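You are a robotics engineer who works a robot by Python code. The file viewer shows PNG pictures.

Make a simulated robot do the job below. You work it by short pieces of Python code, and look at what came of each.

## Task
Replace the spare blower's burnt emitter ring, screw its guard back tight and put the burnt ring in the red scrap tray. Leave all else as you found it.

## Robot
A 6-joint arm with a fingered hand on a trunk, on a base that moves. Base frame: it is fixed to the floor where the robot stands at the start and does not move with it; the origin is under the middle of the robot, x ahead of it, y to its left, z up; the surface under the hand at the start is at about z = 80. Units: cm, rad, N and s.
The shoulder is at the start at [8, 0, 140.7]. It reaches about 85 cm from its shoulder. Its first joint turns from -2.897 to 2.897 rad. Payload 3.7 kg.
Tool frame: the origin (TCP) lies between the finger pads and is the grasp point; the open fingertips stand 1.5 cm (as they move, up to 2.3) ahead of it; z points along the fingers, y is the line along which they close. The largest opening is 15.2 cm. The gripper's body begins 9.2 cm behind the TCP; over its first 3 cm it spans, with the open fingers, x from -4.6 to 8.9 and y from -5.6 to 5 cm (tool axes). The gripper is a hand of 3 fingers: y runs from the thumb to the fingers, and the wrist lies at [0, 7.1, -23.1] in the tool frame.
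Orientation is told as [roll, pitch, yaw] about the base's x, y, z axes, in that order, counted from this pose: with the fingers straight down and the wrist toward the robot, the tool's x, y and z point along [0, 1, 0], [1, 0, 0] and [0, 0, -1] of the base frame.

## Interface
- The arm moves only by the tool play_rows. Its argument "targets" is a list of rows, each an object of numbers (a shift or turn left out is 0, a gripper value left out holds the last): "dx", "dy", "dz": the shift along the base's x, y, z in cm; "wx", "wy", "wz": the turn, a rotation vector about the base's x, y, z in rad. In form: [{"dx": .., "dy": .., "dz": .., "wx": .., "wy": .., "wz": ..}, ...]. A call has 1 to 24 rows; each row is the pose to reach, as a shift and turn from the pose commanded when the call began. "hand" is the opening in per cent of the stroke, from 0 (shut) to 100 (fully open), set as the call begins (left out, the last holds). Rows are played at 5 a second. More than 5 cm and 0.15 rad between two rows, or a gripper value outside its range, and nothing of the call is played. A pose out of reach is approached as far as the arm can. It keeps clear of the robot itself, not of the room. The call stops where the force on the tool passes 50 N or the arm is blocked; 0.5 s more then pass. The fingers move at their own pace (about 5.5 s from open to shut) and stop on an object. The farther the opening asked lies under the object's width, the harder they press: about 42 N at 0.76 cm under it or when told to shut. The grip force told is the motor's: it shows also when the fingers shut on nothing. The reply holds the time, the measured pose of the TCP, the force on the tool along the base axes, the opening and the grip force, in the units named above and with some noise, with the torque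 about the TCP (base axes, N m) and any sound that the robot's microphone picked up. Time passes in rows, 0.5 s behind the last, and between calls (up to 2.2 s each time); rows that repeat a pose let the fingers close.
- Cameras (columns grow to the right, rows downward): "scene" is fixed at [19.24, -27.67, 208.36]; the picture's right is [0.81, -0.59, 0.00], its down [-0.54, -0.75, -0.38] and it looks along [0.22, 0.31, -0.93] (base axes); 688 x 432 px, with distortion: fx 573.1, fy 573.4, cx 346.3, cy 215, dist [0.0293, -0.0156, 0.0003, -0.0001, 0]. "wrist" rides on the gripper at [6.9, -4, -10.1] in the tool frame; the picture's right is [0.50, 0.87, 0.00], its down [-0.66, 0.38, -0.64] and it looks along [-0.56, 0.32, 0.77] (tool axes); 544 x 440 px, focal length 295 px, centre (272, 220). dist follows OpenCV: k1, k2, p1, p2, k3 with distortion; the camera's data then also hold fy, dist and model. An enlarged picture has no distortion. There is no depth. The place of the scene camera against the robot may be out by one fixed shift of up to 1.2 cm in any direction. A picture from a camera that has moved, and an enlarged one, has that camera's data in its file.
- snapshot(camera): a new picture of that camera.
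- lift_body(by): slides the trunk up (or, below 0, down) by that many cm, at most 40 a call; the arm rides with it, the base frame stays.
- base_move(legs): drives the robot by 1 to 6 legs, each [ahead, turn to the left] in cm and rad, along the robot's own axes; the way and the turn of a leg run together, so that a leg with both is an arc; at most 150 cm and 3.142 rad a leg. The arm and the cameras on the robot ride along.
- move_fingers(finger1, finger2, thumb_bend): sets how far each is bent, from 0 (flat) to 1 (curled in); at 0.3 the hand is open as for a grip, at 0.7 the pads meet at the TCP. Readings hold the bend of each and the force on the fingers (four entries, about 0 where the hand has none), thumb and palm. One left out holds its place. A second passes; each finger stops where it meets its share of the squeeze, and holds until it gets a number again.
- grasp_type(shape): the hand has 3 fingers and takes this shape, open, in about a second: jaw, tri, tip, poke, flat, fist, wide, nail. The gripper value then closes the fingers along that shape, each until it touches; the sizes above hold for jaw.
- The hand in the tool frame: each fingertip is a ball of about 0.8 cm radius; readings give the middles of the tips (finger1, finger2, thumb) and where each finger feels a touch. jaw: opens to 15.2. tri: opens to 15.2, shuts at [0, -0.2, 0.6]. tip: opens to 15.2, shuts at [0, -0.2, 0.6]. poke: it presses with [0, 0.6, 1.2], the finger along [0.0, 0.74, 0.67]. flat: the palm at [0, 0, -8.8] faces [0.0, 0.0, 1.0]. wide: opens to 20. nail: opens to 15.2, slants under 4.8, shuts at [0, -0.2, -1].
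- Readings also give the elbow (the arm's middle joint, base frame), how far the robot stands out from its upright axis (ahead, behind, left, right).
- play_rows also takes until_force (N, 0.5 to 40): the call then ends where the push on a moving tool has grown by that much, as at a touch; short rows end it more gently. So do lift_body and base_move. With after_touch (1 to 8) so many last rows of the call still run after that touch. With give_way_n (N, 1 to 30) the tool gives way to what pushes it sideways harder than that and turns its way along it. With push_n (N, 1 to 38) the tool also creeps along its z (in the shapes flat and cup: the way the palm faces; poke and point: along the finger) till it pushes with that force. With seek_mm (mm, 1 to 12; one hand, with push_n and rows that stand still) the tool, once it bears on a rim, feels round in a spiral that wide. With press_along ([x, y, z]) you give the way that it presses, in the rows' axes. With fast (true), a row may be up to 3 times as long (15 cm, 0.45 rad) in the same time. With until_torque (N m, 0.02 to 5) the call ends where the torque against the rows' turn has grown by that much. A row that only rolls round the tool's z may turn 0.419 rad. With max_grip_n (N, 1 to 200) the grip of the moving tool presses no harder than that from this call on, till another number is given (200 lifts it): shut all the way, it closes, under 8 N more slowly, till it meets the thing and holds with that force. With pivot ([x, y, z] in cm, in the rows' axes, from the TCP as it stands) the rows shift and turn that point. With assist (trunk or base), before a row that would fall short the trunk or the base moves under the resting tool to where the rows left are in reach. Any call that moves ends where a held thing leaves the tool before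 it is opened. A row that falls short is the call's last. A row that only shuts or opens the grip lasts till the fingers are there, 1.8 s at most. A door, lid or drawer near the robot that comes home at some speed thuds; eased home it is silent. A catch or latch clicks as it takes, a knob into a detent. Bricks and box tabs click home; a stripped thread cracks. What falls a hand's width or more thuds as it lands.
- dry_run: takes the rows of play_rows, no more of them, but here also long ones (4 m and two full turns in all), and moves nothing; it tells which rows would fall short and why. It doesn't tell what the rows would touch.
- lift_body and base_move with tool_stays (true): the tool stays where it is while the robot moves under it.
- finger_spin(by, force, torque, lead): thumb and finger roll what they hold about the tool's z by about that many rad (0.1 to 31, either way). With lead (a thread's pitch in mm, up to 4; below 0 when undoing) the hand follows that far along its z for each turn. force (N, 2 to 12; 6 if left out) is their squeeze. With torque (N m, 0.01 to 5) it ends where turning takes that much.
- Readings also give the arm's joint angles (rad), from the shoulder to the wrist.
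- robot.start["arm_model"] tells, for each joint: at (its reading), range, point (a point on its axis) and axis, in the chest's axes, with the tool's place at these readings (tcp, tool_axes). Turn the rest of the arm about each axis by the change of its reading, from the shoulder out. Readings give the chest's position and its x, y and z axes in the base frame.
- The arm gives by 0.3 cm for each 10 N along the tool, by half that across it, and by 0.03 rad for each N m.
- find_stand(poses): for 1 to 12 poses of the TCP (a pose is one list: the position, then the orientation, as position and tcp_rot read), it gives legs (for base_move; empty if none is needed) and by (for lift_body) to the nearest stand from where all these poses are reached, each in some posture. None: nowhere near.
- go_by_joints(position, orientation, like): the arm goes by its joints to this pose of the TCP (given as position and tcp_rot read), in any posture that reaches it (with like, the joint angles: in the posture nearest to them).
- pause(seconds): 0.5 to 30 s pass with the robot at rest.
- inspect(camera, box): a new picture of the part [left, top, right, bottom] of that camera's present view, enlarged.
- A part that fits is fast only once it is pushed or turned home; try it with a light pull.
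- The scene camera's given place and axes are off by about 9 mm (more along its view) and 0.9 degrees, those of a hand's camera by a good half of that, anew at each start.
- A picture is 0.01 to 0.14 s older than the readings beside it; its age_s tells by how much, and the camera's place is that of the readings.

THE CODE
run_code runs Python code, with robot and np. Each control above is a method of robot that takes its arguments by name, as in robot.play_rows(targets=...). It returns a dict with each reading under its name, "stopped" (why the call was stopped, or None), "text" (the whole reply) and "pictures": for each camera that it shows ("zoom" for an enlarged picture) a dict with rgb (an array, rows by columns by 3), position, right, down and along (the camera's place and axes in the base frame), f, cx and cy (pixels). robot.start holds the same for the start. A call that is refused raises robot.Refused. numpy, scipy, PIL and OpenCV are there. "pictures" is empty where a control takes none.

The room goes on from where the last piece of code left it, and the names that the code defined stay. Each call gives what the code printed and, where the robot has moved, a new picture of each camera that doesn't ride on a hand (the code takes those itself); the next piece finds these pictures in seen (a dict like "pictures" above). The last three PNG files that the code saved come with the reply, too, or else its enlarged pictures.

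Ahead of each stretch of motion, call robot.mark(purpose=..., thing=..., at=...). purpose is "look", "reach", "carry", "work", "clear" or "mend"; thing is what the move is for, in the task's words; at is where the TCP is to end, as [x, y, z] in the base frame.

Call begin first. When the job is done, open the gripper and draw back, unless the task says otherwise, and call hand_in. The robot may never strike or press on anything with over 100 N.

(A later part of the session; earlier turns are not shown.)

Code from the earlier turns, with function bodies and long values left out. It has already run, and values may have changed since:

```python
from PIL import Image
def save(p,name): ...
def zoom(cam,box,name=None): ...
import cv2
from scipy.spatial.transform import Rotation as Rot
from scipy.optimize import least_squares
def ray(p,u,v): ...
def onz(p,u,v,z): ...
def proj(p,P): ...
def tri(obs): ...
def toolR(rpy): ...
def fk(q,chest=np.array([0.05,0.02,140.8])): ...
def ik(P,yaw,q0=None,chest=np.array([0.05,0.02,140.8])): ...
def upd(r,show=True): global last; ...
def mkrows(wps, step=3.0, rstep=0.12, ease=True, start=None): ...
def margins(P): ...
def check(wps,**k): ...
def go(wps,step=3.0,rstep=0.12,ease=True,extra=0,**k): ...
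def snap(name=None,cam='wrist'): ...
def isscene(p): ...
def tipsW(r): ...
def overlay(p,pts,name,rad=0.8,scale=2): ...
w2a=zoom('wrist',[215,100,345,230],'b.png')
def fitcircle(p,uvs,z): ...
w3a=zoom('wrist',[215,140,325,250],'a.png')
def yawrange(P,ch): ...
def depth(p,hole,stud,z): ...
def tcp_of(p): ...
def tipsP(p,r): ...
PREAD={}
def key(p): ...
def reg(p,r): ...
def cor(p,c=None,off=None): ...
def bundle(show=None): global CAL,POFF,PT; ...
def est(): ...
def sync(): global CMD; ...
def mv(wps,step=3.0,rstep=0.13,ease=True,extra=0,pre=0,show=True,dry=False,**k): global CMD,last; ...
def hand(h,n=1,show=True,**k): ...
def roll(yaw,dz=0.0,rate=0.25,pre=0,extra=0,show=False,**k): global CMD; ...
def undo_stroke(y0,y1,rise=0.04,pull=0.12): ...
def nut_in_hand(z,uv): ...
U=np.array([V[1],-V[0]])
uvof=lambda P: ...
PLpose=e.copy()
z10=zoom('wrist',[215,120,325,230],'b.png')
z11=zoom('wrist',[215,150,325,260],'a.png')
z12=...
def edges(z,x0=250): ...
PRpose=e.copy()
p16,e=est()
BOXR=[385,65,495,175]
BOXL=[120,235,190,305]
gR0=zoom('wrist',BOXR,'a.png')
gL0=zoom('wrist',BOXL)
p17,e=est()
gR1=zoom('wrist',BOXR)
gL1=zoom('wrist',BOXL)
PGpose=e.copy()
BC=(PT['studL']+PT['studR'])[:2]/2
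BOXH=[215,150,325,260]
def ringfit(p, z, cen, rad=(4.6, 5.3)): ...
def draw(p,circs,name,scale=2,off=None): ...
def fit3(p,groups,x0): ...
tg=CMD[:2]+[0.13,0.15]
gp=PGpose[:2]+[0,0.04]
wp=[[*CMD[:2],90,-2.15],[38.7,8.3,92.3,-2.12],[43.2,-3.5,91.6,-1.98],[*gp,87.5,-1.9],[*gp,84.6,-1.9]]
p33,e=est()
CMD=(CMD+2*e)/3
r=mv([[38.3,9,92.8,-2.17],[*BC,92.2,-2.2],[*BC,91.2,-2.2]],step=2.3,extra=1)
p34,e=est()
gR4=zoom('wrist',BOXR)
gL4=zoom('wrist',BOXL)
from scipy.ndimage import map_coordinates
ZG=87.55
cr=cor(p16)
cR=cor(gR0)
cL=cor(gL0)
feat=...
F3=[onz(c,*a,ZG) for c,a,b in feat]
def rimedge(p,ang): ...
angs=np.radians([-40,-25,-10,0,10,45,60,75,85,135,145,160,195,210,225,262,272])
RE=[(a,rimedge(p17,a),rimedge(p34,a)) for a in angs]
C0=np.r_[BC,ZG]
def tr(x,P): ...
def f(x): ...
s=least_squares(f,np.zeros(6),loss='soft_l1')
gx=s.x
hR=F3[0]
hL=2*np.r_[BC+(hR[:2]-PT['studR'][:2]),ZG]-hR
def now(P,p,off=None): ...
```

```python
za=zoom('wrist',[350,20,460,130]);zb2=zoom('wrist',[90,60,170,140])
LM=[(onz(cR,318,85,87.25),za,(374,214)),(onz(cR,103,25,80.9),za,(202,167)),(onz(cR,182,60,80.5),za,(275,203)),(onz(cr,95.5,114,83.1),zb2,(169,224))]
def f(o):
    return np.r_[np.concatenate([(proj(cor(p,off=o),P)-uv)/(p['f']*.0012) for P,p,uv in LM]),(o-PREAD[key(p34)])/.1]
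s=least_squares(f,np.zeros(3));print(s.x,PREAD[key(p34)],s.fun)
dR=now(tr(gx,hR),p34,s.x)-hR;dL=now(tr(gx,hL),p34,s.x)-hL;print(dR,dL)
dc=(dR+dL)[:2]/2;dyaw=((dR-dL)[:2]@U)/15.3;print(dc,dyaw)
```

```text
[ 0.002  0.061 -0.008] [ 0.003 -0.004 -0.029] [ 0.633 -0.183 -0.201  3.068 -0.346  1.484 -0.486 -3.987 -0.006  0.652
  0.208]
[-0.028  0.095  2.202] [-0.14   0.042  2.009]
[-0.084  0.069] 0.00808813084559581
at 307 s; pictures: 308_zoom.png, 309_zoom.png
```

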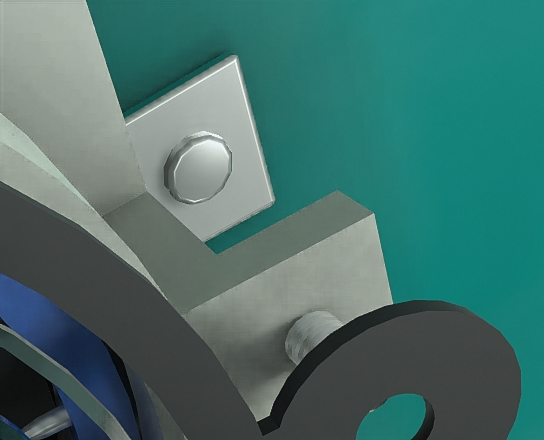

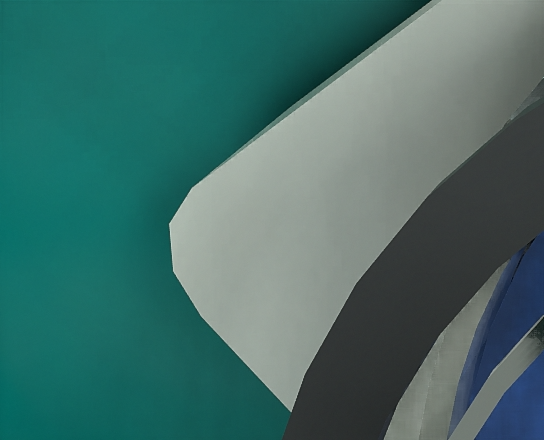

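```python
CMD=e.copy();tg=CMD[:2]+[0.08,-0.04];yg=CMD[5]-0.007
r=mv([[*tg,90.85,yg],[*tg,90.05,yg]],step=0.17,until_force=3)
p35,e=est();print(e);save(p35,'a.png');gR5=zoom('wrist',BOXR);gL5=zoom('wrist',BOXL)
Image.fromarray(np.vstack([np.hstack([gL4['rgb'],gR4['rgb']]),np.hstack([gL5['rgb'],gR5['rgb']])]).astype('uint8')).save('b.png')
```

```text
t 308.7 pos [37.61, 11.11, 90.31] rot [0.001, 0.0, -2.204] F [0.0, -0.2, 0.0] T [-0.01, 0.0, -0.04] gap 2.54 gf 12.0 ff [9.7, 10.5, 0.1, 0.1, 10.7, 0.0] stopped None
  tips [[1.75, 1.14, 0.5], [-1.7, 1.02, 0.58], [0.03, -1.92, 0.49]] q [-0.211, -0.117, 0.0, 1.834, 0.476, -1.199, 2.358] chest [0.02, 0.18, 147.07]
  | touch: [[1.15, 0.72, 0.49], [-1.18, 0.74, 0.63], [0.0, -1.32, 0.53]]
  | joints allow a turn about the tool's z of: [0.349, -1.222]
[37.685 11.112 90.292  0.001 -0.001 -2.203]
at 309 s; pictures: scene, a.png, b.png
```

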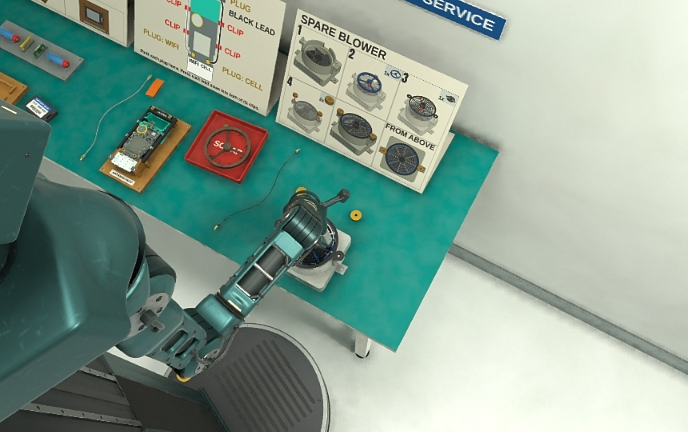

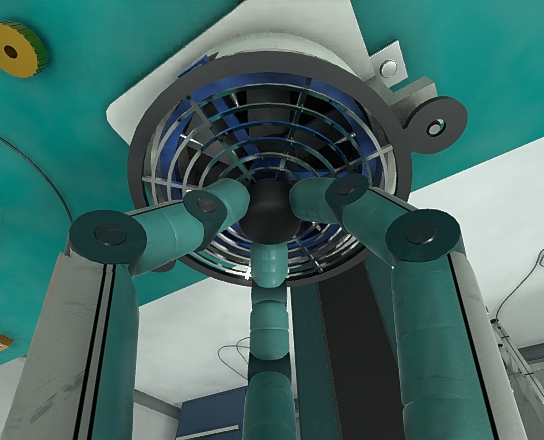

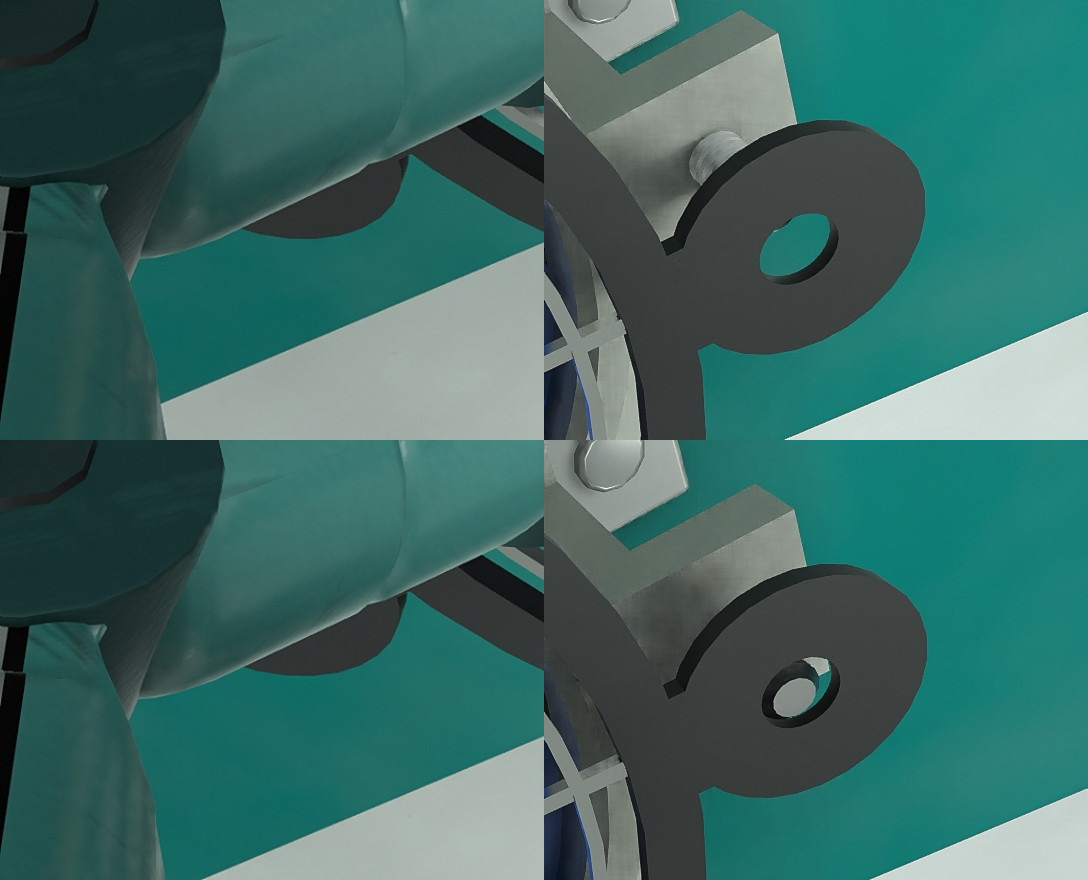

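```python
r=mv([[tg[0]-0.05,tg[1],88.3,yg]],step=0.2,until_force=5)
p36,e=est();print(e);save(p36,'a.png');gR5=zoom('wrist',BOXR);gL5=zoom('wrist',BOXL)
Image.fromarray(np.vstack([np.hstack([gL0['rgb'],gR0['rgb']]),np.hstack([gL5['rgb'],gR5['rgb']])]).astype('uint8')).save('b.png')
```

```text
t 311.4 pos [37.52, 11.06, 88.86] rot [0.0, 0.002, -2.204] F [1.4, -0.2, 0.8] T [0.02, 0.05, 0.0] gap 2.52 gf 12.1 ff [9.4, 12.6, 0.1, 0.1, 11.0, 0.1] stopped stopped in row 10: the force on the tool changed by as much as was asked; the commanded pose now lies on the row's line, as far along as the tool got
  tips [[1.75, 1.14, 0.5], [-1.64, 1.0, 0.52], [0.03, -1.92, 0.49]] q [-0.209, -0.119, 0.0, 1.784, 0.487, -1.154, 2.33] chest [0.02, 0.18, 147.06]
  | touch: [[1.17, 0.71, 0.51], [-1.23, 0.71, 0.7], [0.0, -1.42, 0.62]]
  | joints allow a turn about the tool's z of: [0.349, -1.396]
  | stopped in row 10: the force on the tool changed by as much as was asked; the commanded pose now lies on the row's line, as far along as the tool got
[37.472 11.067 88.894  0.     0.001 -2.202]
at 311 s; pictures: scene, a.png, b.png
```

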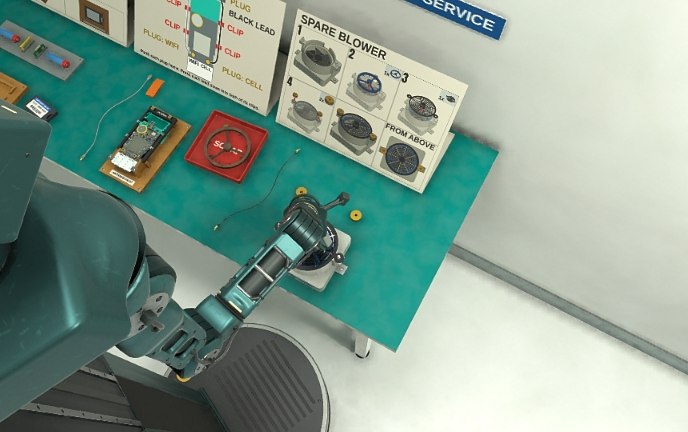

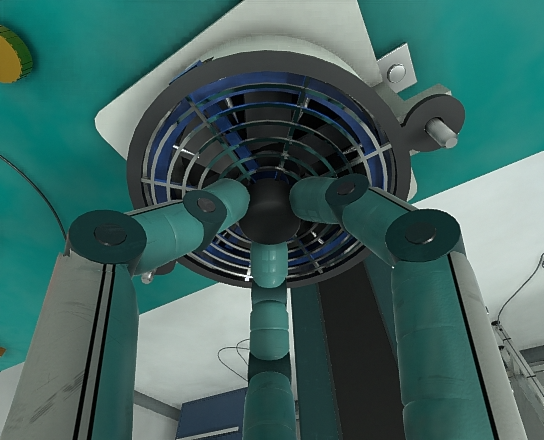

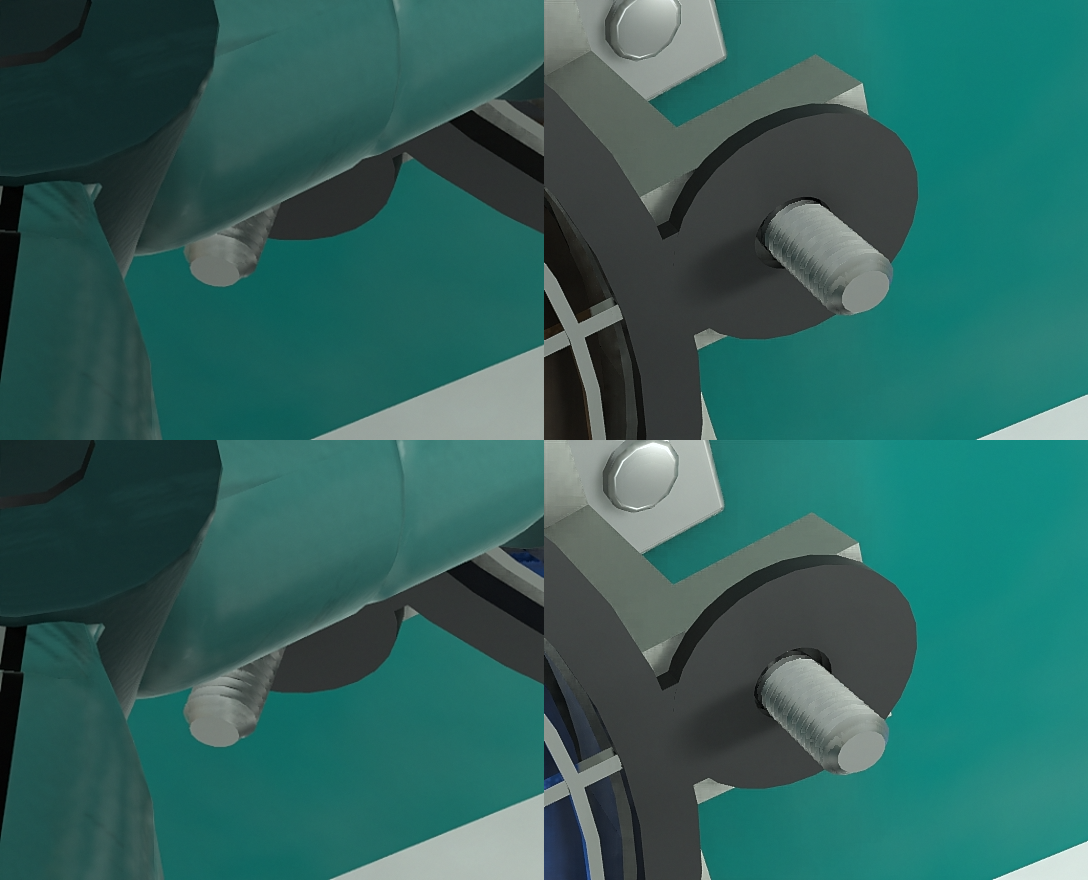

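```python
robot.mark(purpose='clear',thing="guard",at=[float(tg[0]),float(tg[1]),92])
hand(26,show=False)
pr=PRpose[:2]+[0,-0.06]
robot.mark(purpose='reach',thing="right thumb nut",at=[float(pr[0]),float(pr[1]),81.7])
r=mv([[*CMD[:2],91.5,-2.2],[40.5,11.3,92.6,-2.2],[48.5,11.8,91.3,-2.2],[*pr,86.5,-2.2],[*pr,84.2,-2.2]],step=2.8)
p37,e=est();print(e);save(p37,'a.png');z37=zoom('wrist',[215,120,325,230],'b.png');print(proj(cor(z37),np.r_[pr,81.75]))
```

```text
t 315.2 pos [51.52, 11.79, 84.09] rot [0.0, 0.0, -2.204] F [0.3, 0.0, 0.5] T [-0.04, 0.0, 0.02] gap 3.97 gf 0.1 ff [0.1, 0.0, 0.0, 0.0, 0.0, 0.1] stopped None
  tips [[2.51, 1.33, 0.62], [-2.42, 1.41, 0.52], [0.06, -2.84, 0.61]] q [-0.154, 0.349, 0.0, 1.0, 0.613, -0.911, 2.082] chest [0.01, 0.18, 147.07]
  | joints allow a turn about the tool's z of: [0.524, -0.873]
[51.473 11.866 84.126  0.001  0.    -2.204]
[263.722 295.594]
at 315 s; pictures: scene, a.png, b.png
```

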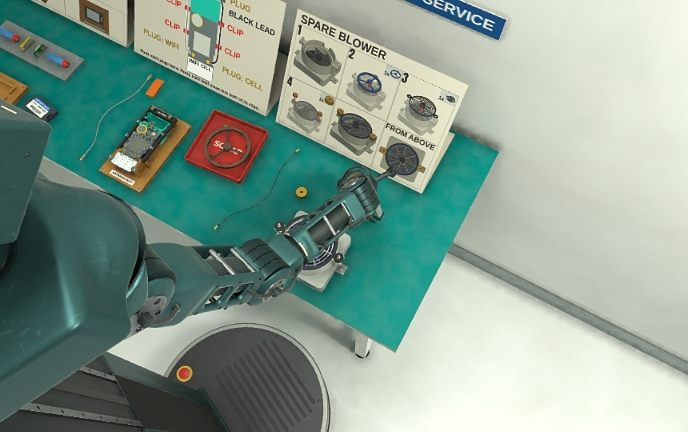

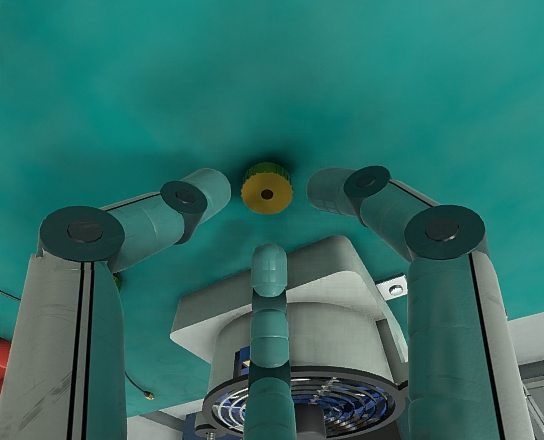

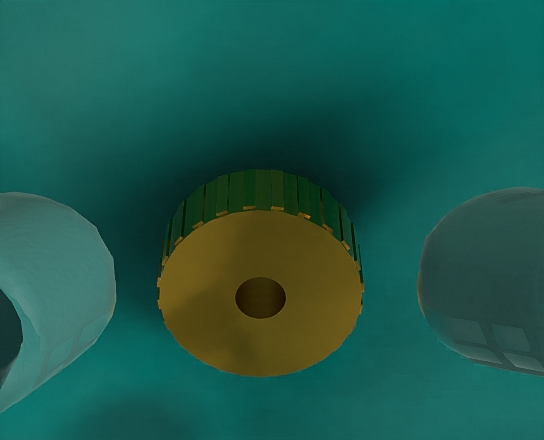

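```python
CMD=(CMD+2*e)/3
pr=pr+[0,0.03]
r=mv([[*pr,81.8,-2.2]],step=0.6,until_force=3)
p,e=est();print(e)
r=hand(0,2,max_grip_n=12)
assert 1.9<r['finger_gap']<2.6
z38=zoom('wrist',BOXH,'a.png')
NR=np.array([40.62,4.09])
robot.mark(purpose='carry',thing="right thumb nut, onto its stud",at=[40.62,4.09,89.5])
r=mv([[*pr,85.5,-2.17],[49.3,10.4,91.3,-1.85],[42.3,5.3,92.5,-1.35],[*NR,91.15,-1.16]],step=2.5,extra=1)
p39,e=est();print(e);save(p39,'b.png');z39=zoom('wrist',[205,125,335,255],'c.png')
```

```text
t 316.8 pos [51.32, 12.09, 81.73] rot [0.0, 0.0, -2.204] F [0.3, 0.4, -0.2] T [-0.03, 0.0, 0.02] gap 3.97 gf 0.0 ff [0.0, 0.0, 0.0, 0.1, 0.1, 0.0] stopped None
  tips [[2.51, 1.33, 0.62], [-2.42, 1.41, 0.52], [0.06, -2.84, 0.61]] q [-0.159, 0.394, 0.0, 0.822, 0.679, -0.803, 1.983] chest [0.01, 0.17, 147.07]
  | joints allow a turn about the tool's z of: [0.524, -0.524]
[51.431 12.058 81.699  0.001  0.001 -2.204]
t 318.2 pos [51.31, 12.08, 81.72] rot [0.001, 0.0, -2.202] F [-0.7, 0.1, 0.5] T [0.0, 0.03, 0.01] gap 2.11 gf 11.8 ff [10.5, 10.8, 0.0, 0.0, 10.7, 0.0] stopped None
  tips [[1.57, 0.92, 0.66], [-1.63, 0.89, 0.52], [-0.1, -1.68, 0.6]] q [-0.159, 0.394, 0.0, 0.822, 0.679, -0.803, 1.981] chest [0.0, 0.17, 147.07]
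  | mean force: [0.2, -0.01, 0.09]
  | touch: [[1.13, 0.68, 0.6], [-1.14, 0.62, 0.61], [0.01, -1.21, 0.57]]
  | joints allow a turn about the tool's z of: [0.524, -0.524]
t 321.0 pos [40.52, 4.18, 91.16] rot [0.0, 0.002, -1.159] F [0.3, 0.1, -0.4] T [-0.02, 0.02, 0.01] gap 2.11 gf 12.4 ff [10.4, 10.8, 0.0, 0.0, 10.7, 0.0] stopped None
  tips [[1.57, 0.92, 0.66], [-1.63, 0.89, 0.52], [-0.1, -1.68, 0.6]] q [0.066, 0.166, 0.0, 1.539, 0.674, -1.979, 1.279] chest [-0.02, 0.17, 147.07]
  | touch: [[1.05, 0.63, 0.58], [-1.08, 0.55, 0.63], [0.03, -1.21, 0.63]]
  | joints allow a turn about the tool's z of: [1.745, 0.0]
[40.597  4.159 91.172  0.     0.002 -1.158]
at 321 s; pictures: scene, a.png, b.png, c.png
```

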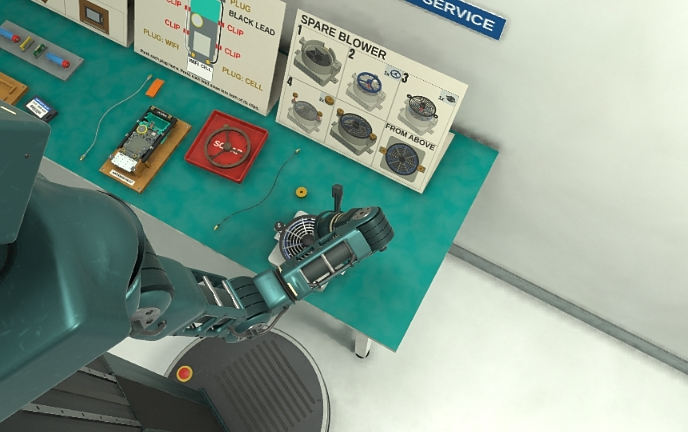

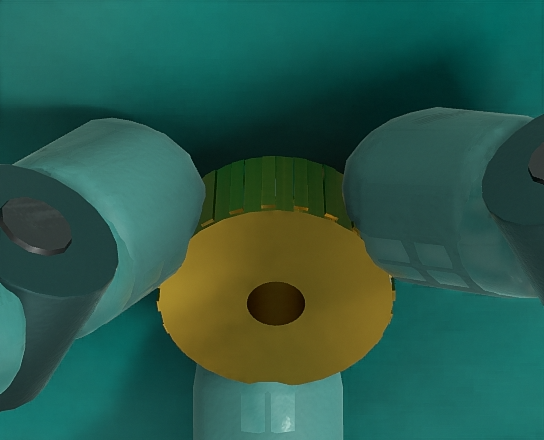

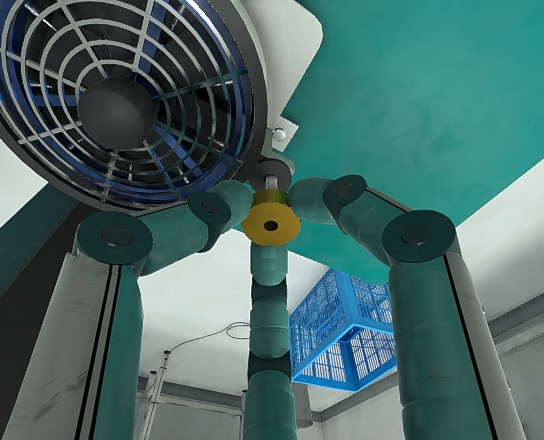

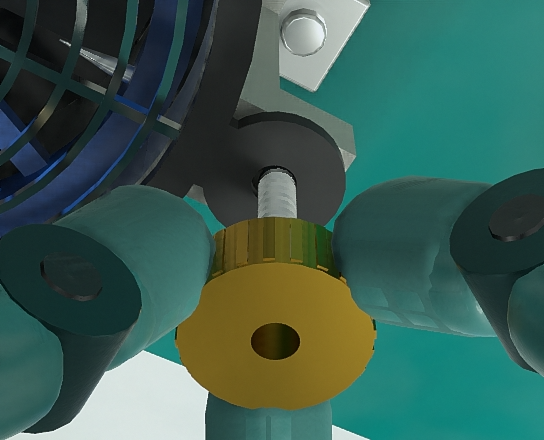

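```python
c=cor(z39)
d=c['position'][:2]-NR;d/=np.linalg.norm(d)
sb=onz(c,277,169,87.55)[:2]-0.3*d
for h in (0.05,0.15):print('nut',onz(c,275,341,e[2]+h))
print('stud',sb,NR,'d',d)
nt=onz(c,275,341,e[2]+0.1)[:2]
corr=((sb+NR)/2-nt);print(corr)
assert np.linalg.norm(corr)<.25
CMD=e.copy();tg=CMD[:2]+corr*0.7
r=mv([[*tg,90.9,-1.16],[*tg,89.0,-1.16]],step=0.2,until_force=3)
p40,e=est();print(e);z40=zoom('wrist',BOXH,'a.png');print(edges(z40,280))
```

```text
nut [40.626  4.01  91.222]
nut [40.677  4.08  91.322]
stud [40.727  4.073] [40.62  4.09] d [0.597 0.802]
[0.022 0.036]
t 323.9 pos [40.54, 4.18, 89.3] rot [0.0, 0.002, -1.16] F [0.6, 0.3, 0.3] T [-0.01, -0.02, 0.02] gap 2.13 gf 11.7 ff [10.7, 11.1, 0.0, 0.0, 11.0, 0.1] stopped stopped in row 12: the force on the tool changed by as much as was asked; the commanded pose now lies on the row's line, as far along as the tool got
  tips [[1.59, 1.02, 0.64], [-1.63, 0.89, 0.52], [-0.1, -1.68, 0.6]] q [0.068, 0.168, 0.0, 1.464, 0.654, -1.923, 1.234] chest [-0.01, 0.17, 147.07]
  | touch: [[1.13, 0.63, 0.6], [-1.1, 0.59, 0.53], [-0.04, -1.33, 0.55]]
  | joints allow a turn about the tool's z of: [1.745, -0.175]
  | stopped in row 12: the force on the tool changed by as much as was asked; the commanded pose now lies on the row's line, as far along as the tool got
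[40.519  4.136 89.286 -0.001  0.002 -1.16 ]
(106.8, 211.3, 104.5)
at 324 s; pictures: scene, a.png
```

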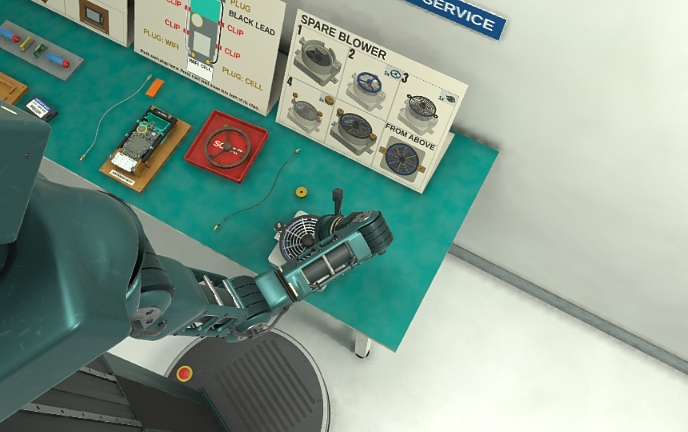

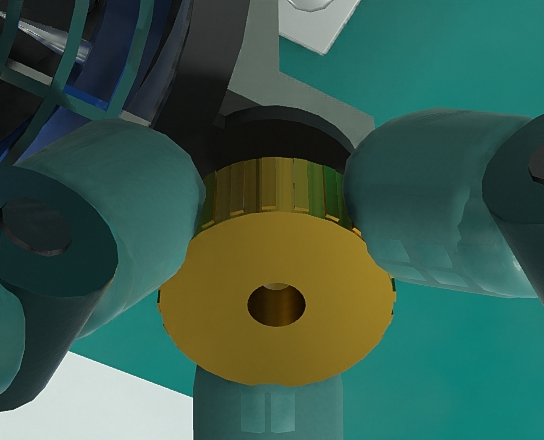

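```python
robot.mark(purpose='work',thing="screw the right thumb nut tight",at=[40.62,4.09,89.05])
def report(r,x0):
    z=zoom('wrist',BOXH)
    known=('t:','position','tcp_rot','force:','mean force','wrist_torque','finger_gap','finger_force','shape','bend','finger forces','fingertips','joint','elbow','trunk travel','robot x','stands out','chest ','touch')
    print(r['t'],'tcp',(tcp_of(z)[0]+r['position'])/2,'yaw',r['tcp_rot'][2],'F',r['force'],'Tz',r['wrist_torque'][2],'gap',r['finger_gap'],r['finger_force'],edges(z,x0),[l for l in r['text'].splitlines() if not l.startswith(known)])
    return z
r=roll(-2.84,-0.1,rate=0.2,until_torque=0.15);z=report(r,250);save(z,'a.png')
def do_stroke(y0,y1,x0,sink=0.027,tq=0.15,rate=0.28,grip=12):
    r=roll(y0,0,rate=0.35,pre=1,hand=24)
    if r['stopped']: return r,None
    r=roll(y1,-sink,rate=rate,pre=1,hand=0,max_grip_n=grip,until_torque=tq)
    return r,report(r,x0)
if not r['stopped']:
    for nm in 'bc':
        r,z=do_stroke(-1.12,-2.84,250,sink=0.03);save(z,nm+'.png')
        if r['stopped']:break
```

```text
326.6 tcp [40.774  4.223 89.169] yaw -2.843 F [2.2, -1.7, 2.1] Tz 0.0 gap 2.13 12.0 (116.0, 211.5, 95.4) []
332.4 tcp [40.711  4.017 88.958] yaw -2.84 F [2.0, -2.6, -0.1] Tz 0.02 gap 2.05 11.7 (128.7, 224.4, 95.7) []
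338.4 tcp [40.702  4.067 89.019] yaw -2.841 F [1.8, -4.2, 0.0] Tz 0.02 gap 2.27 12.1 (126.2, 220.6, 94.4) []
at 338 s; pictures: scene, a.png, b.png, c.png
```

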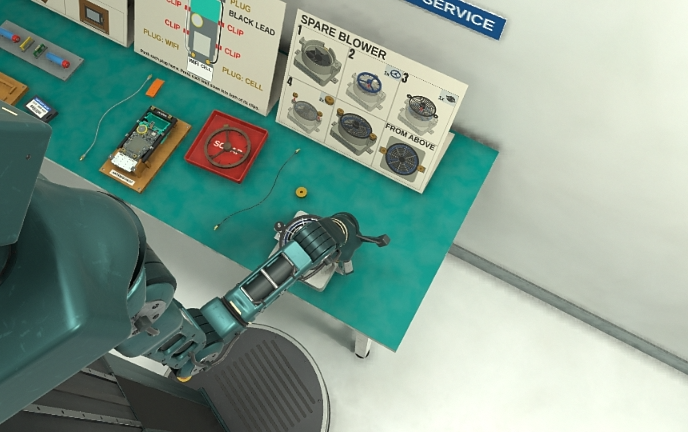

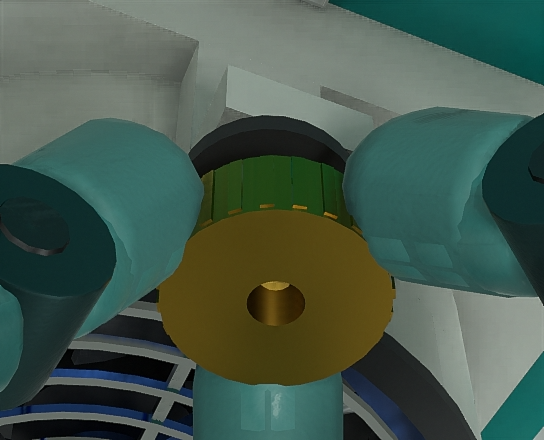

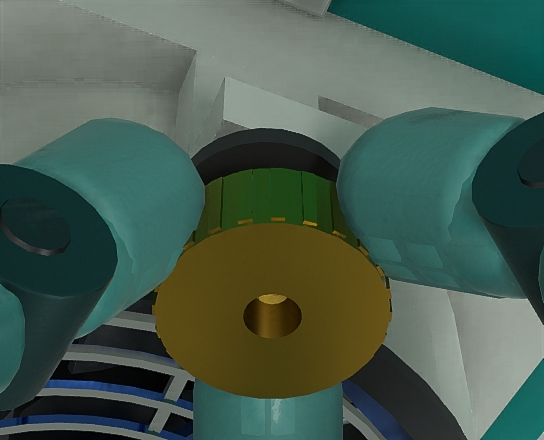

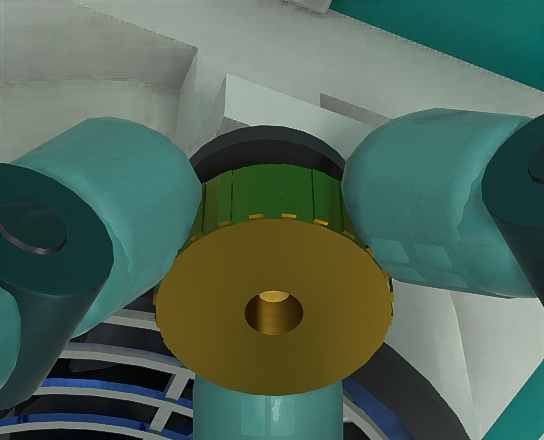

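```python
def roll(yaw,dz=0.0,rate=0.25,pre=0,extra=0,show=False,dxy=(0,0),**k):
    global CMD
    a=yaw-CMD[5];n=int(np.ceil(abs(a)/rate))+1
    w=np.ones(n);w[0]=w[-1]=.5;u=np.cumsum(w)/w.sum()
    rows=[dict(wz=float(a*x),dz=float(dz*x),dx=float(dxy[0]*x),dy=float(dxy[1]*x)) for x in u]
    r=upd(robot.play_rows(targets=[dict(dz=0.0)]*pre+rows+[rows[-1]]*extra,**k),show)
    if r['stopped']: print('STOPPED',r['stopped']);sync()
    else: CMD[5]=yaw;CMD[2]+=dz;CMD[:2]+=dxy
    return r
def do_stroke(y0,y1,x0,sink=0.0,tq=0.15,rate=0.28,grip=12,dxy=(0,0),up=0):
    r=roll(y0,up,rate=0.35,pre=1,hand=24,dxy=dxy)
    if r['stopped']: return r,None
    r=roll(y1,-sink,rate=rate,pre=1,hand=0,max_grip_n=grip,until_torque=tq)
    return r,report(r,x0)
nR=3
for i in range(15):
    r,z=do_stroke(-1.12,-2.84,250,dxy=(0.03,-0.06) if i==0 else (0,0),up=0.05 if i==0 else 0,rate=0.28 if nR<13 else 0.18,tq=0.12);nR+=1
    if r['stopped'] or r['finger_gap']<1.7:break
print(nR);save(z,'a.png')
```

```text
344.8 tcp [40.813  4.155 88.931] yaw -2.841 F [2.6, 0.2, -0.2] Tz -0.01 gap 2.3 12.0 (130.9, 225.0, 94.1) []
350.5 tcp [40.629  4.019 89.084] yaw -2.842 F [-2.5, -3.1, 0.6] Tz 0.04 gap 2.36 11.1 (122.3, 213.6, 91.3) []
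356.2 tcp [40.801  4.18  89.109] yaw -2.841 F [1.7, -2.2, -0.4] Tz 0.05 gap 2.0 11.9 (128.2, 218.2, 90.0) []
361.8 tcp [40.696  4.057 89.057] yaw -2.845 F [1.3, -3.0, -0.2] Tz 0.01 gap 2.0 11.6 (129.8, 218.8, 88.9) []
367.5 tcp [40.768  4.15  89.015] yaw -2.843 F [2.1, -0.5, 0.1] Tz 0.05 gap 1.98 11.8 (130.8, 218.7, 87.9) []
373.3 tcp [40.646  4.101 89.036] yaw -2.841 F [0.5, -2.1, 0.5] Tz 0.03 gap 2.3 12.5 (125.6, 209.9, 84.3) []
379.0 tcp [40.731  3.922 88.997] yaw -2.84 F [-0.4, -3.7, -0.3] Tz 0.01 gap 2.07 11.8 (127.7, 211.7, 84.0) []
385.5 tcp [40.664  4.098 89.086] yaw -2.836 F [2.1, 0.3, 1.3] Tz 0.04 gap 2.03 9.0 (119.9, 201.3, 81.3) []
391.9 tcp [40.817  4.052 89.002] yaw -2.841 F [2.0, -2.2, 0.1] Tz 0.01 gap 1.96 12.0 (125.8, 207.1, 81.3) []
397.9 tcp [40.752  4.123 89.039] yaw -2.842 F [-0.3, -0.7, -0.7] Tz 0.04 gap 2.23 8.5 (125.8, 204.7, 78.9) []
404.7 tcp [40.662  4.074 89.031] yaw -2.839 F [0.3, -1.9, 0.3] Tz -0.02 gap 2.01 12.3 (121.9, 199.7, 77.9) []
411.9 tcp [40.678  4.112 89.027] yaw -2.839 F [-0.5, -1.8, 2.0] Tz 0.07 gap 2.08 12.2 (123.3, 200.5, 77.1) []
STOPPED stopped in row 9: the torque grew by the amount asked; the commanded pose is now the measured one
417.7 tcp [40.606  4.124 89.037] yaw -2.239 F [1.1, -0.2, 0.6] Tz 0.09 gap 2.25 11.7 (119.7, 200.3, 80.6) ['stopped in row 9: the torque grew by the amount asked; the commanded pose is now the measured one']
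16
at 418 s; pictures: scene, a.png
```

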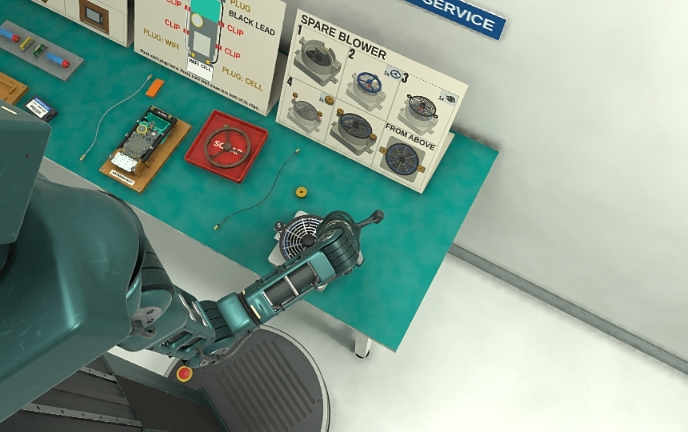

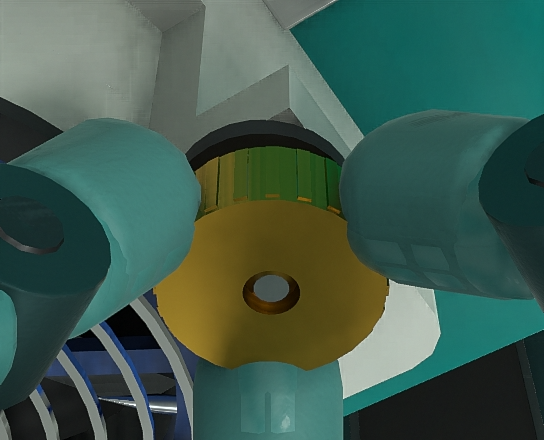

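```python
BOXK=[240,180,300,250]
k0=zoom('wrist',BOXK)
r=roll(CMD[5]-0.4,0,rate=0.04,until_torque=0.16,show=True)
k1=zoom('wrist',BOXK)
def topview(p,uv,z=89.0,s=150):
    c=cor(p);cen=onz(c,*uv,z);xs=np.arange(-1.6*s,1.6*s)/s
    X,Y=np.meshgrid(xs,xs);P=np.stack([cen[0]-Y,cen[1]-X,np.full_like(X,z)],-1)
    m=proj(c,P.reshape(-1,3)).reshape(*X.shape,2).astype('float32')
    return cv2.remap(np.asarray(p['rgb']).astype('uint8'),m[...,0],m[...,1],cv2.INTER_LINEAR)
Image.fromarray(np.hstack([k0['rgb'],k1['rgb']]).astype('uint8')).save('a.png')
```

```text
t 420.2 pos [40.62, 4.07, 88.98] rot [-0.005, 0.001, -2.433] F [0.3, -0.1, 0.1] T [0.0, -0.04, 0.18] gap 2.25 gf 12.4 ff [11.5, 11.1, 0.0, 0.0, 11.1, 0.1] stopped stopped in row 7: the torque grew by the amount asked; the commanded pose is now the measured one
  tips [[1.68, 0.94, 0.48], [-1.56, 0.87, 0.63], [-0.01, -1.8, 0.57]] q [0.023, -0.075, 0.0, 1.747, 0.492, -1.164, 2.332] chest [-0.06, -0.03, 147.14]
  | touch: [[1.18, 0.68, 0.59], [-1.13, 0.6, 0.63], [0.07, -1.22, 0.47]]
  | joints allow a turn about the tool's z of: [0.349, -1.396]
  | stopped in row 7: the torque grew by the amount asked; the commanded pose is now the measured one
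STOPPED stopped in row 7: the torque grew by the amount asked; the commanded pose is now the measured one
at 420 s; pictures: scene, a.png
```

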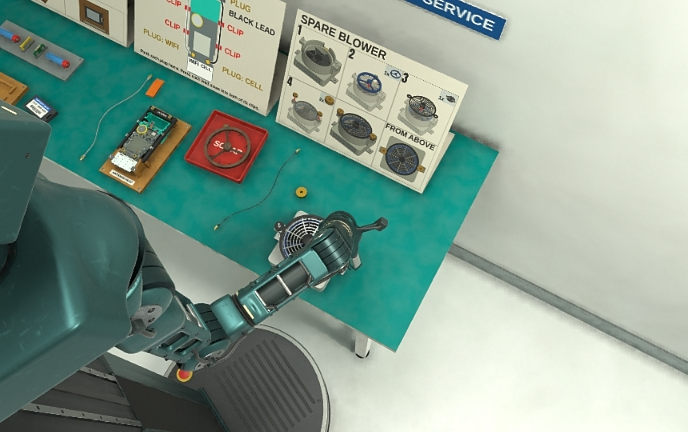

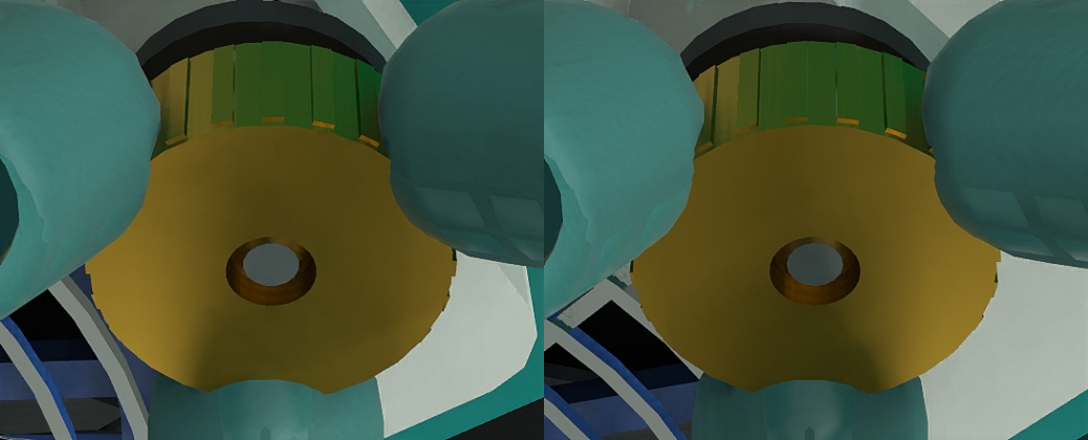

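```python
y_0=CMD[5]
r=roll(CMD[5]-0.32,0,rate=0.04,until_torque=0.16,show=True)
k2=zoom('wrist',BOXK);print(r['tcp_rot'][2]-y_0)
Image.fromarray(np.hstack([k1['rgb'],k2['rgb']]).astype('uint8')).save('a.png')
```

```text
t 423.4 pos [40.65, 4.12, 88.99] rot [-0.005, 0.001, -2.75] F [0.6, 1.2, 0.2] T [-0.01, 0.01, 0.27] gap 2.26 gf 12.1 ff [12.5, 10.3, 0.0, 0.0, 10.9, 0.0] stopped None
  tips [[1.76, 1.05, 0.59], [-1.56, 0.87, 0.63], [-0.01, -1.8, 0.57]] q [-0.049, -0.108, 0.0, 1.782, 0.264, -1.019, 2.738] chest [-0.04, 0.02, 147.14]
  | touch: [[1.24, 0.77, 0.63], [-1.08, 0.7, 0.61], [0.07, -1.13, 0.53]]
  | joints allow a turn about the tool's z of: [0.175, -1.745]
-0.31826257884921905
at 423 s; pictures: scene, a.png
```

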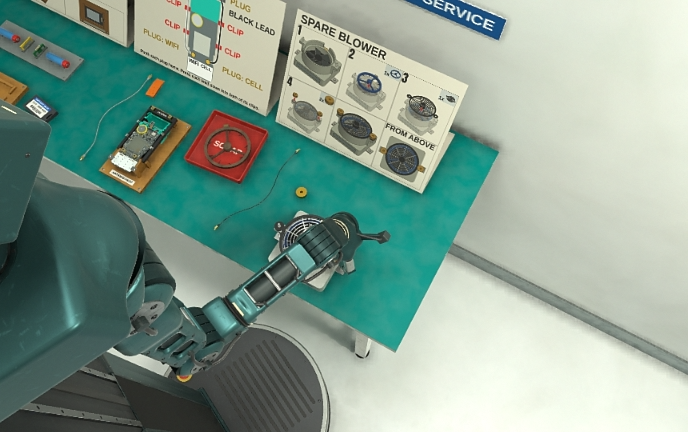

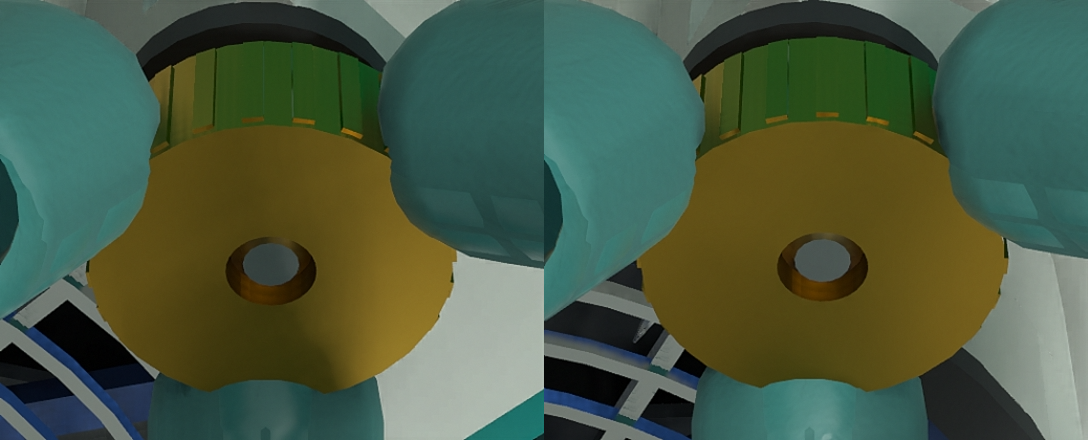

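```python
robot.mark(purpose='clear',thing="right thumb nut",at=[40.62,4.09,92])
hand(26,show=False)
z41=zoom('wrist',BOXH)
def crop(z,c,s=8,h=36):
    im=np.asarray(z['rgb']).astype('uint8')[c[1]-h:c[1]+h,c[0]-h:c[0]+h];return cv2.resize(im,None,fx=s,fy=s,interpolation=cv2.INTER_CUBIC)
def studdepth(z,c0,zs=88.95):
    im=np.asarray(z['rgb']).astype(float);k=z['f']/1178;h=int(30*k)
    sub=im[c0[1]-h:c0[1]+h,c0[0]-h:c0[0]+h];b=sub[...,2];hi_=np.percentile(b,92);lo_=np.percentile(b,40)
    w=np.clip((b-lo_)/(hi_-lo_)*2-.5,0,1);Y,X=np.mgrid[c0[1]-h:c0[1]+h,c0[0]-h:c0[0]+h]
    st=np.array([(X*w).sum(),(Y*w).sum()])/w.sum()
    c=cor(z);S=onz(c,*st,zs);d=c['position'][:2]-S[:2];a0=np.arctan2(d[1],d[0])
    pts=[]
    for a in a0+np.radians(np.r_[50:311:6]):
        rr=np.linspace(.27,.38,45);uv=proj(c,np.stack([S[0]+rr*np.cos(a),S[1]+rr*np.sin(a),rr*0+zs+.1],-1))
        g=map_coordinates(im[...,1],[uv[:,1],uv[:,0]],order=3);dg=np.maximum(np.gradient(g),0)**3
        if g[-1]-g[:20].mean()>12: pts.append((uv*dg[:,None]).sum(0)/dg.sum())
    def f(x):return [np.linalg.norm(onz(c,*p,zs+x[0])[:2]-S[:2])-x[1] for p in pts]
    s=least_squares(f,[.1,.32],loss='soft_l1',f_scale=.005);return st,np.round(s.x*10,3),len(pts),np.round(np.std(s.fun),4)
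print('R before',studdepth(z11,(270,280)),studdepth(z10,(275,259)));print('R after 1 stroke',studdepth(z12,(273,284)))
print('L before',studdepth(w3a,(279,301)),studdepth(w2a,(238,288)))
print('R now',studdepth(z41,(274,286)),studdepth(k0,(271,264)),studdepth(k1,(271,264)),studdepth(k2,(278,260)))
Image.fromarray(np.hstack([crop(z11,(270,284)),crop(z41,(274,290))])).save('a.png');save(z41,'b.png')
```

```text
R before (array([269.14 , 279.994]), array([0.976, 3.191]), 40, np.float64(0.0014)) (array([274.466, 258.889]), array([0.98 , 3.214]), 44, np.float64(0.0018))
R after 1 stroke (array([272.797, 284.735]), array([1.195, 3.204]), 44, np.float64(0.0033))
L before (array([278.886, 300.871]), array([0.974, 3.197]), 42, np.float64(0.0032)) (array([237.7  , 288.249]), array([0.956, 3.21 ]), 44, np.float64(0.0025))
R now (array([264.619, 285.806]), array([0.936, 3.266]), 44, np.float64(0.0016)) (array([270.652, 264.221]), array([0.795, 3.219]), 44, np.float64(0.0012)) (array([270.728, 263.815]), array([0.805, 3.207]), 37, np.float64(0.0017)) (array([278.181, 259.633]), array([0.817, 3.247]), 44, np.float64(0.0011))
at 425 s; pictures: scene, a.png, b.png
```

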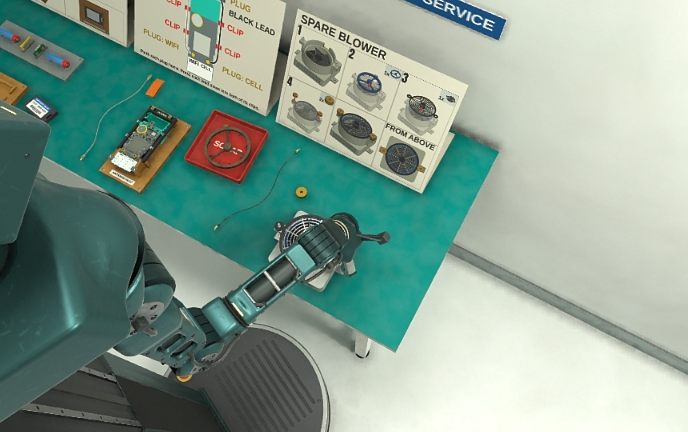

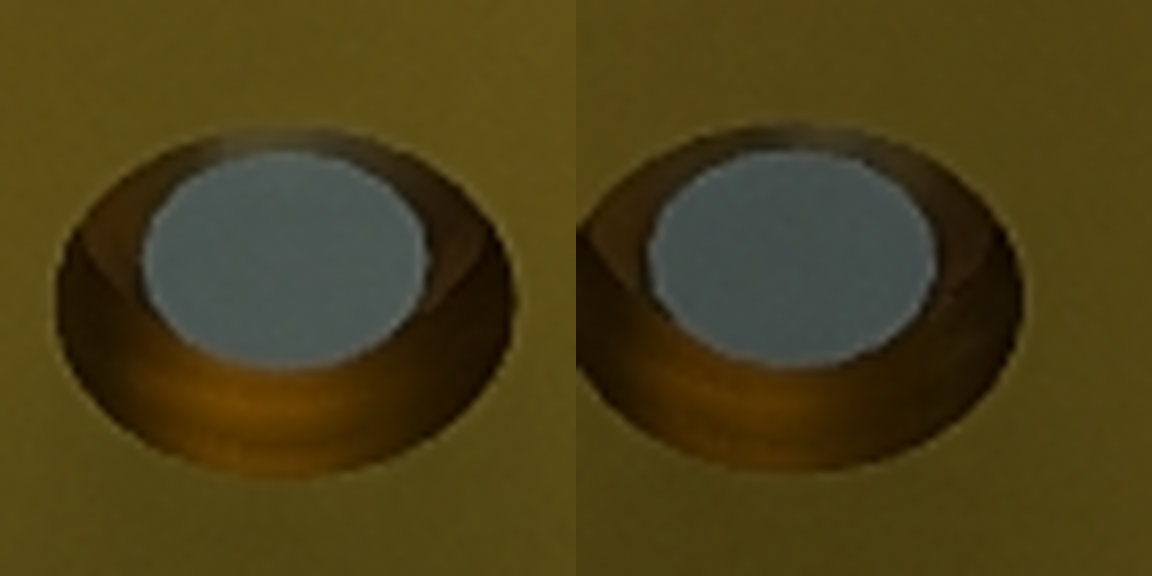

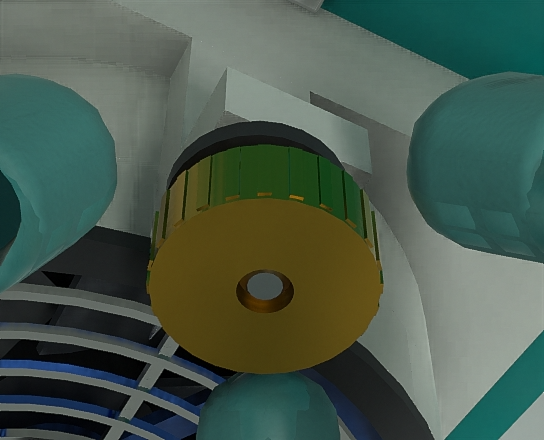

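```python
print('R now',studdepth(z41,(265,286)))
pl=PLpose[:2].copy()
robot.mark(purpose='reach',thing="left thumb nut",at=[float(pl[0]),float(pl[1]),81.8])
wp=[[*CMD[:2],91.7,-2.72],[41.5,8.5,93,-2.45],[44,21.5,91.7,-1.95],[*pl,86.8,-1.75],[*pl,84.2,-1.7]]
mv(wp,step=2.8,dry=True)
r=mv(wp,step=2.8)
p42,e=est();print(e);save(p42,'a.png');z42=zoom('wrist',[215,120,325,230],'b.png');print(proj(cor(z42),np.r_[pl,81.8]))
```

```text
R now (array([264.591, 285.809]), array([0.935, 3.265]), 44, np.float64(0.0015))
12 rows; margins [0.25, 0.32, 0.39, 0.46, 0.5, 0.54, 0.58, 0.65, 0.76, 0.87, 0.94, 0.96]
every row is in reach
fingertips at the last pose, as now bent (base frame): [[46.7, 23.1, 83.6], [42.0, 23.7, 83.6], [44.9, 27.5, 83.6]]
t 427.4 pos [44.54, 24.85, 84.09] rot [0.001, -0.005, -1.705] F [-0.6, 0.6, -0.5] T [0.0, 0.01, -0.01] gap 3.91 gf 0.1 ff [0.1, 0.1, 0.0, 0.0, 0.0, 0.1] stopped None
  tips [[2.34, 1.38, 0.53], [-2.44, 1.34, 0.63], [0.0, -2.78, 0.56]] q [-0.466, 0.349, 0.0, 1.009, 0.663, -1.028, 1.913] chest [-0.05, 0.0, 147.14]
  | joints allow a turn about the tool's z of: [0.698, -0.873]
[44.575 24.815 84.224  0.001 -0.005 -1.704]
[273.833 292.328]
at 427 s; pictures: scene, a.png, b.png
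```

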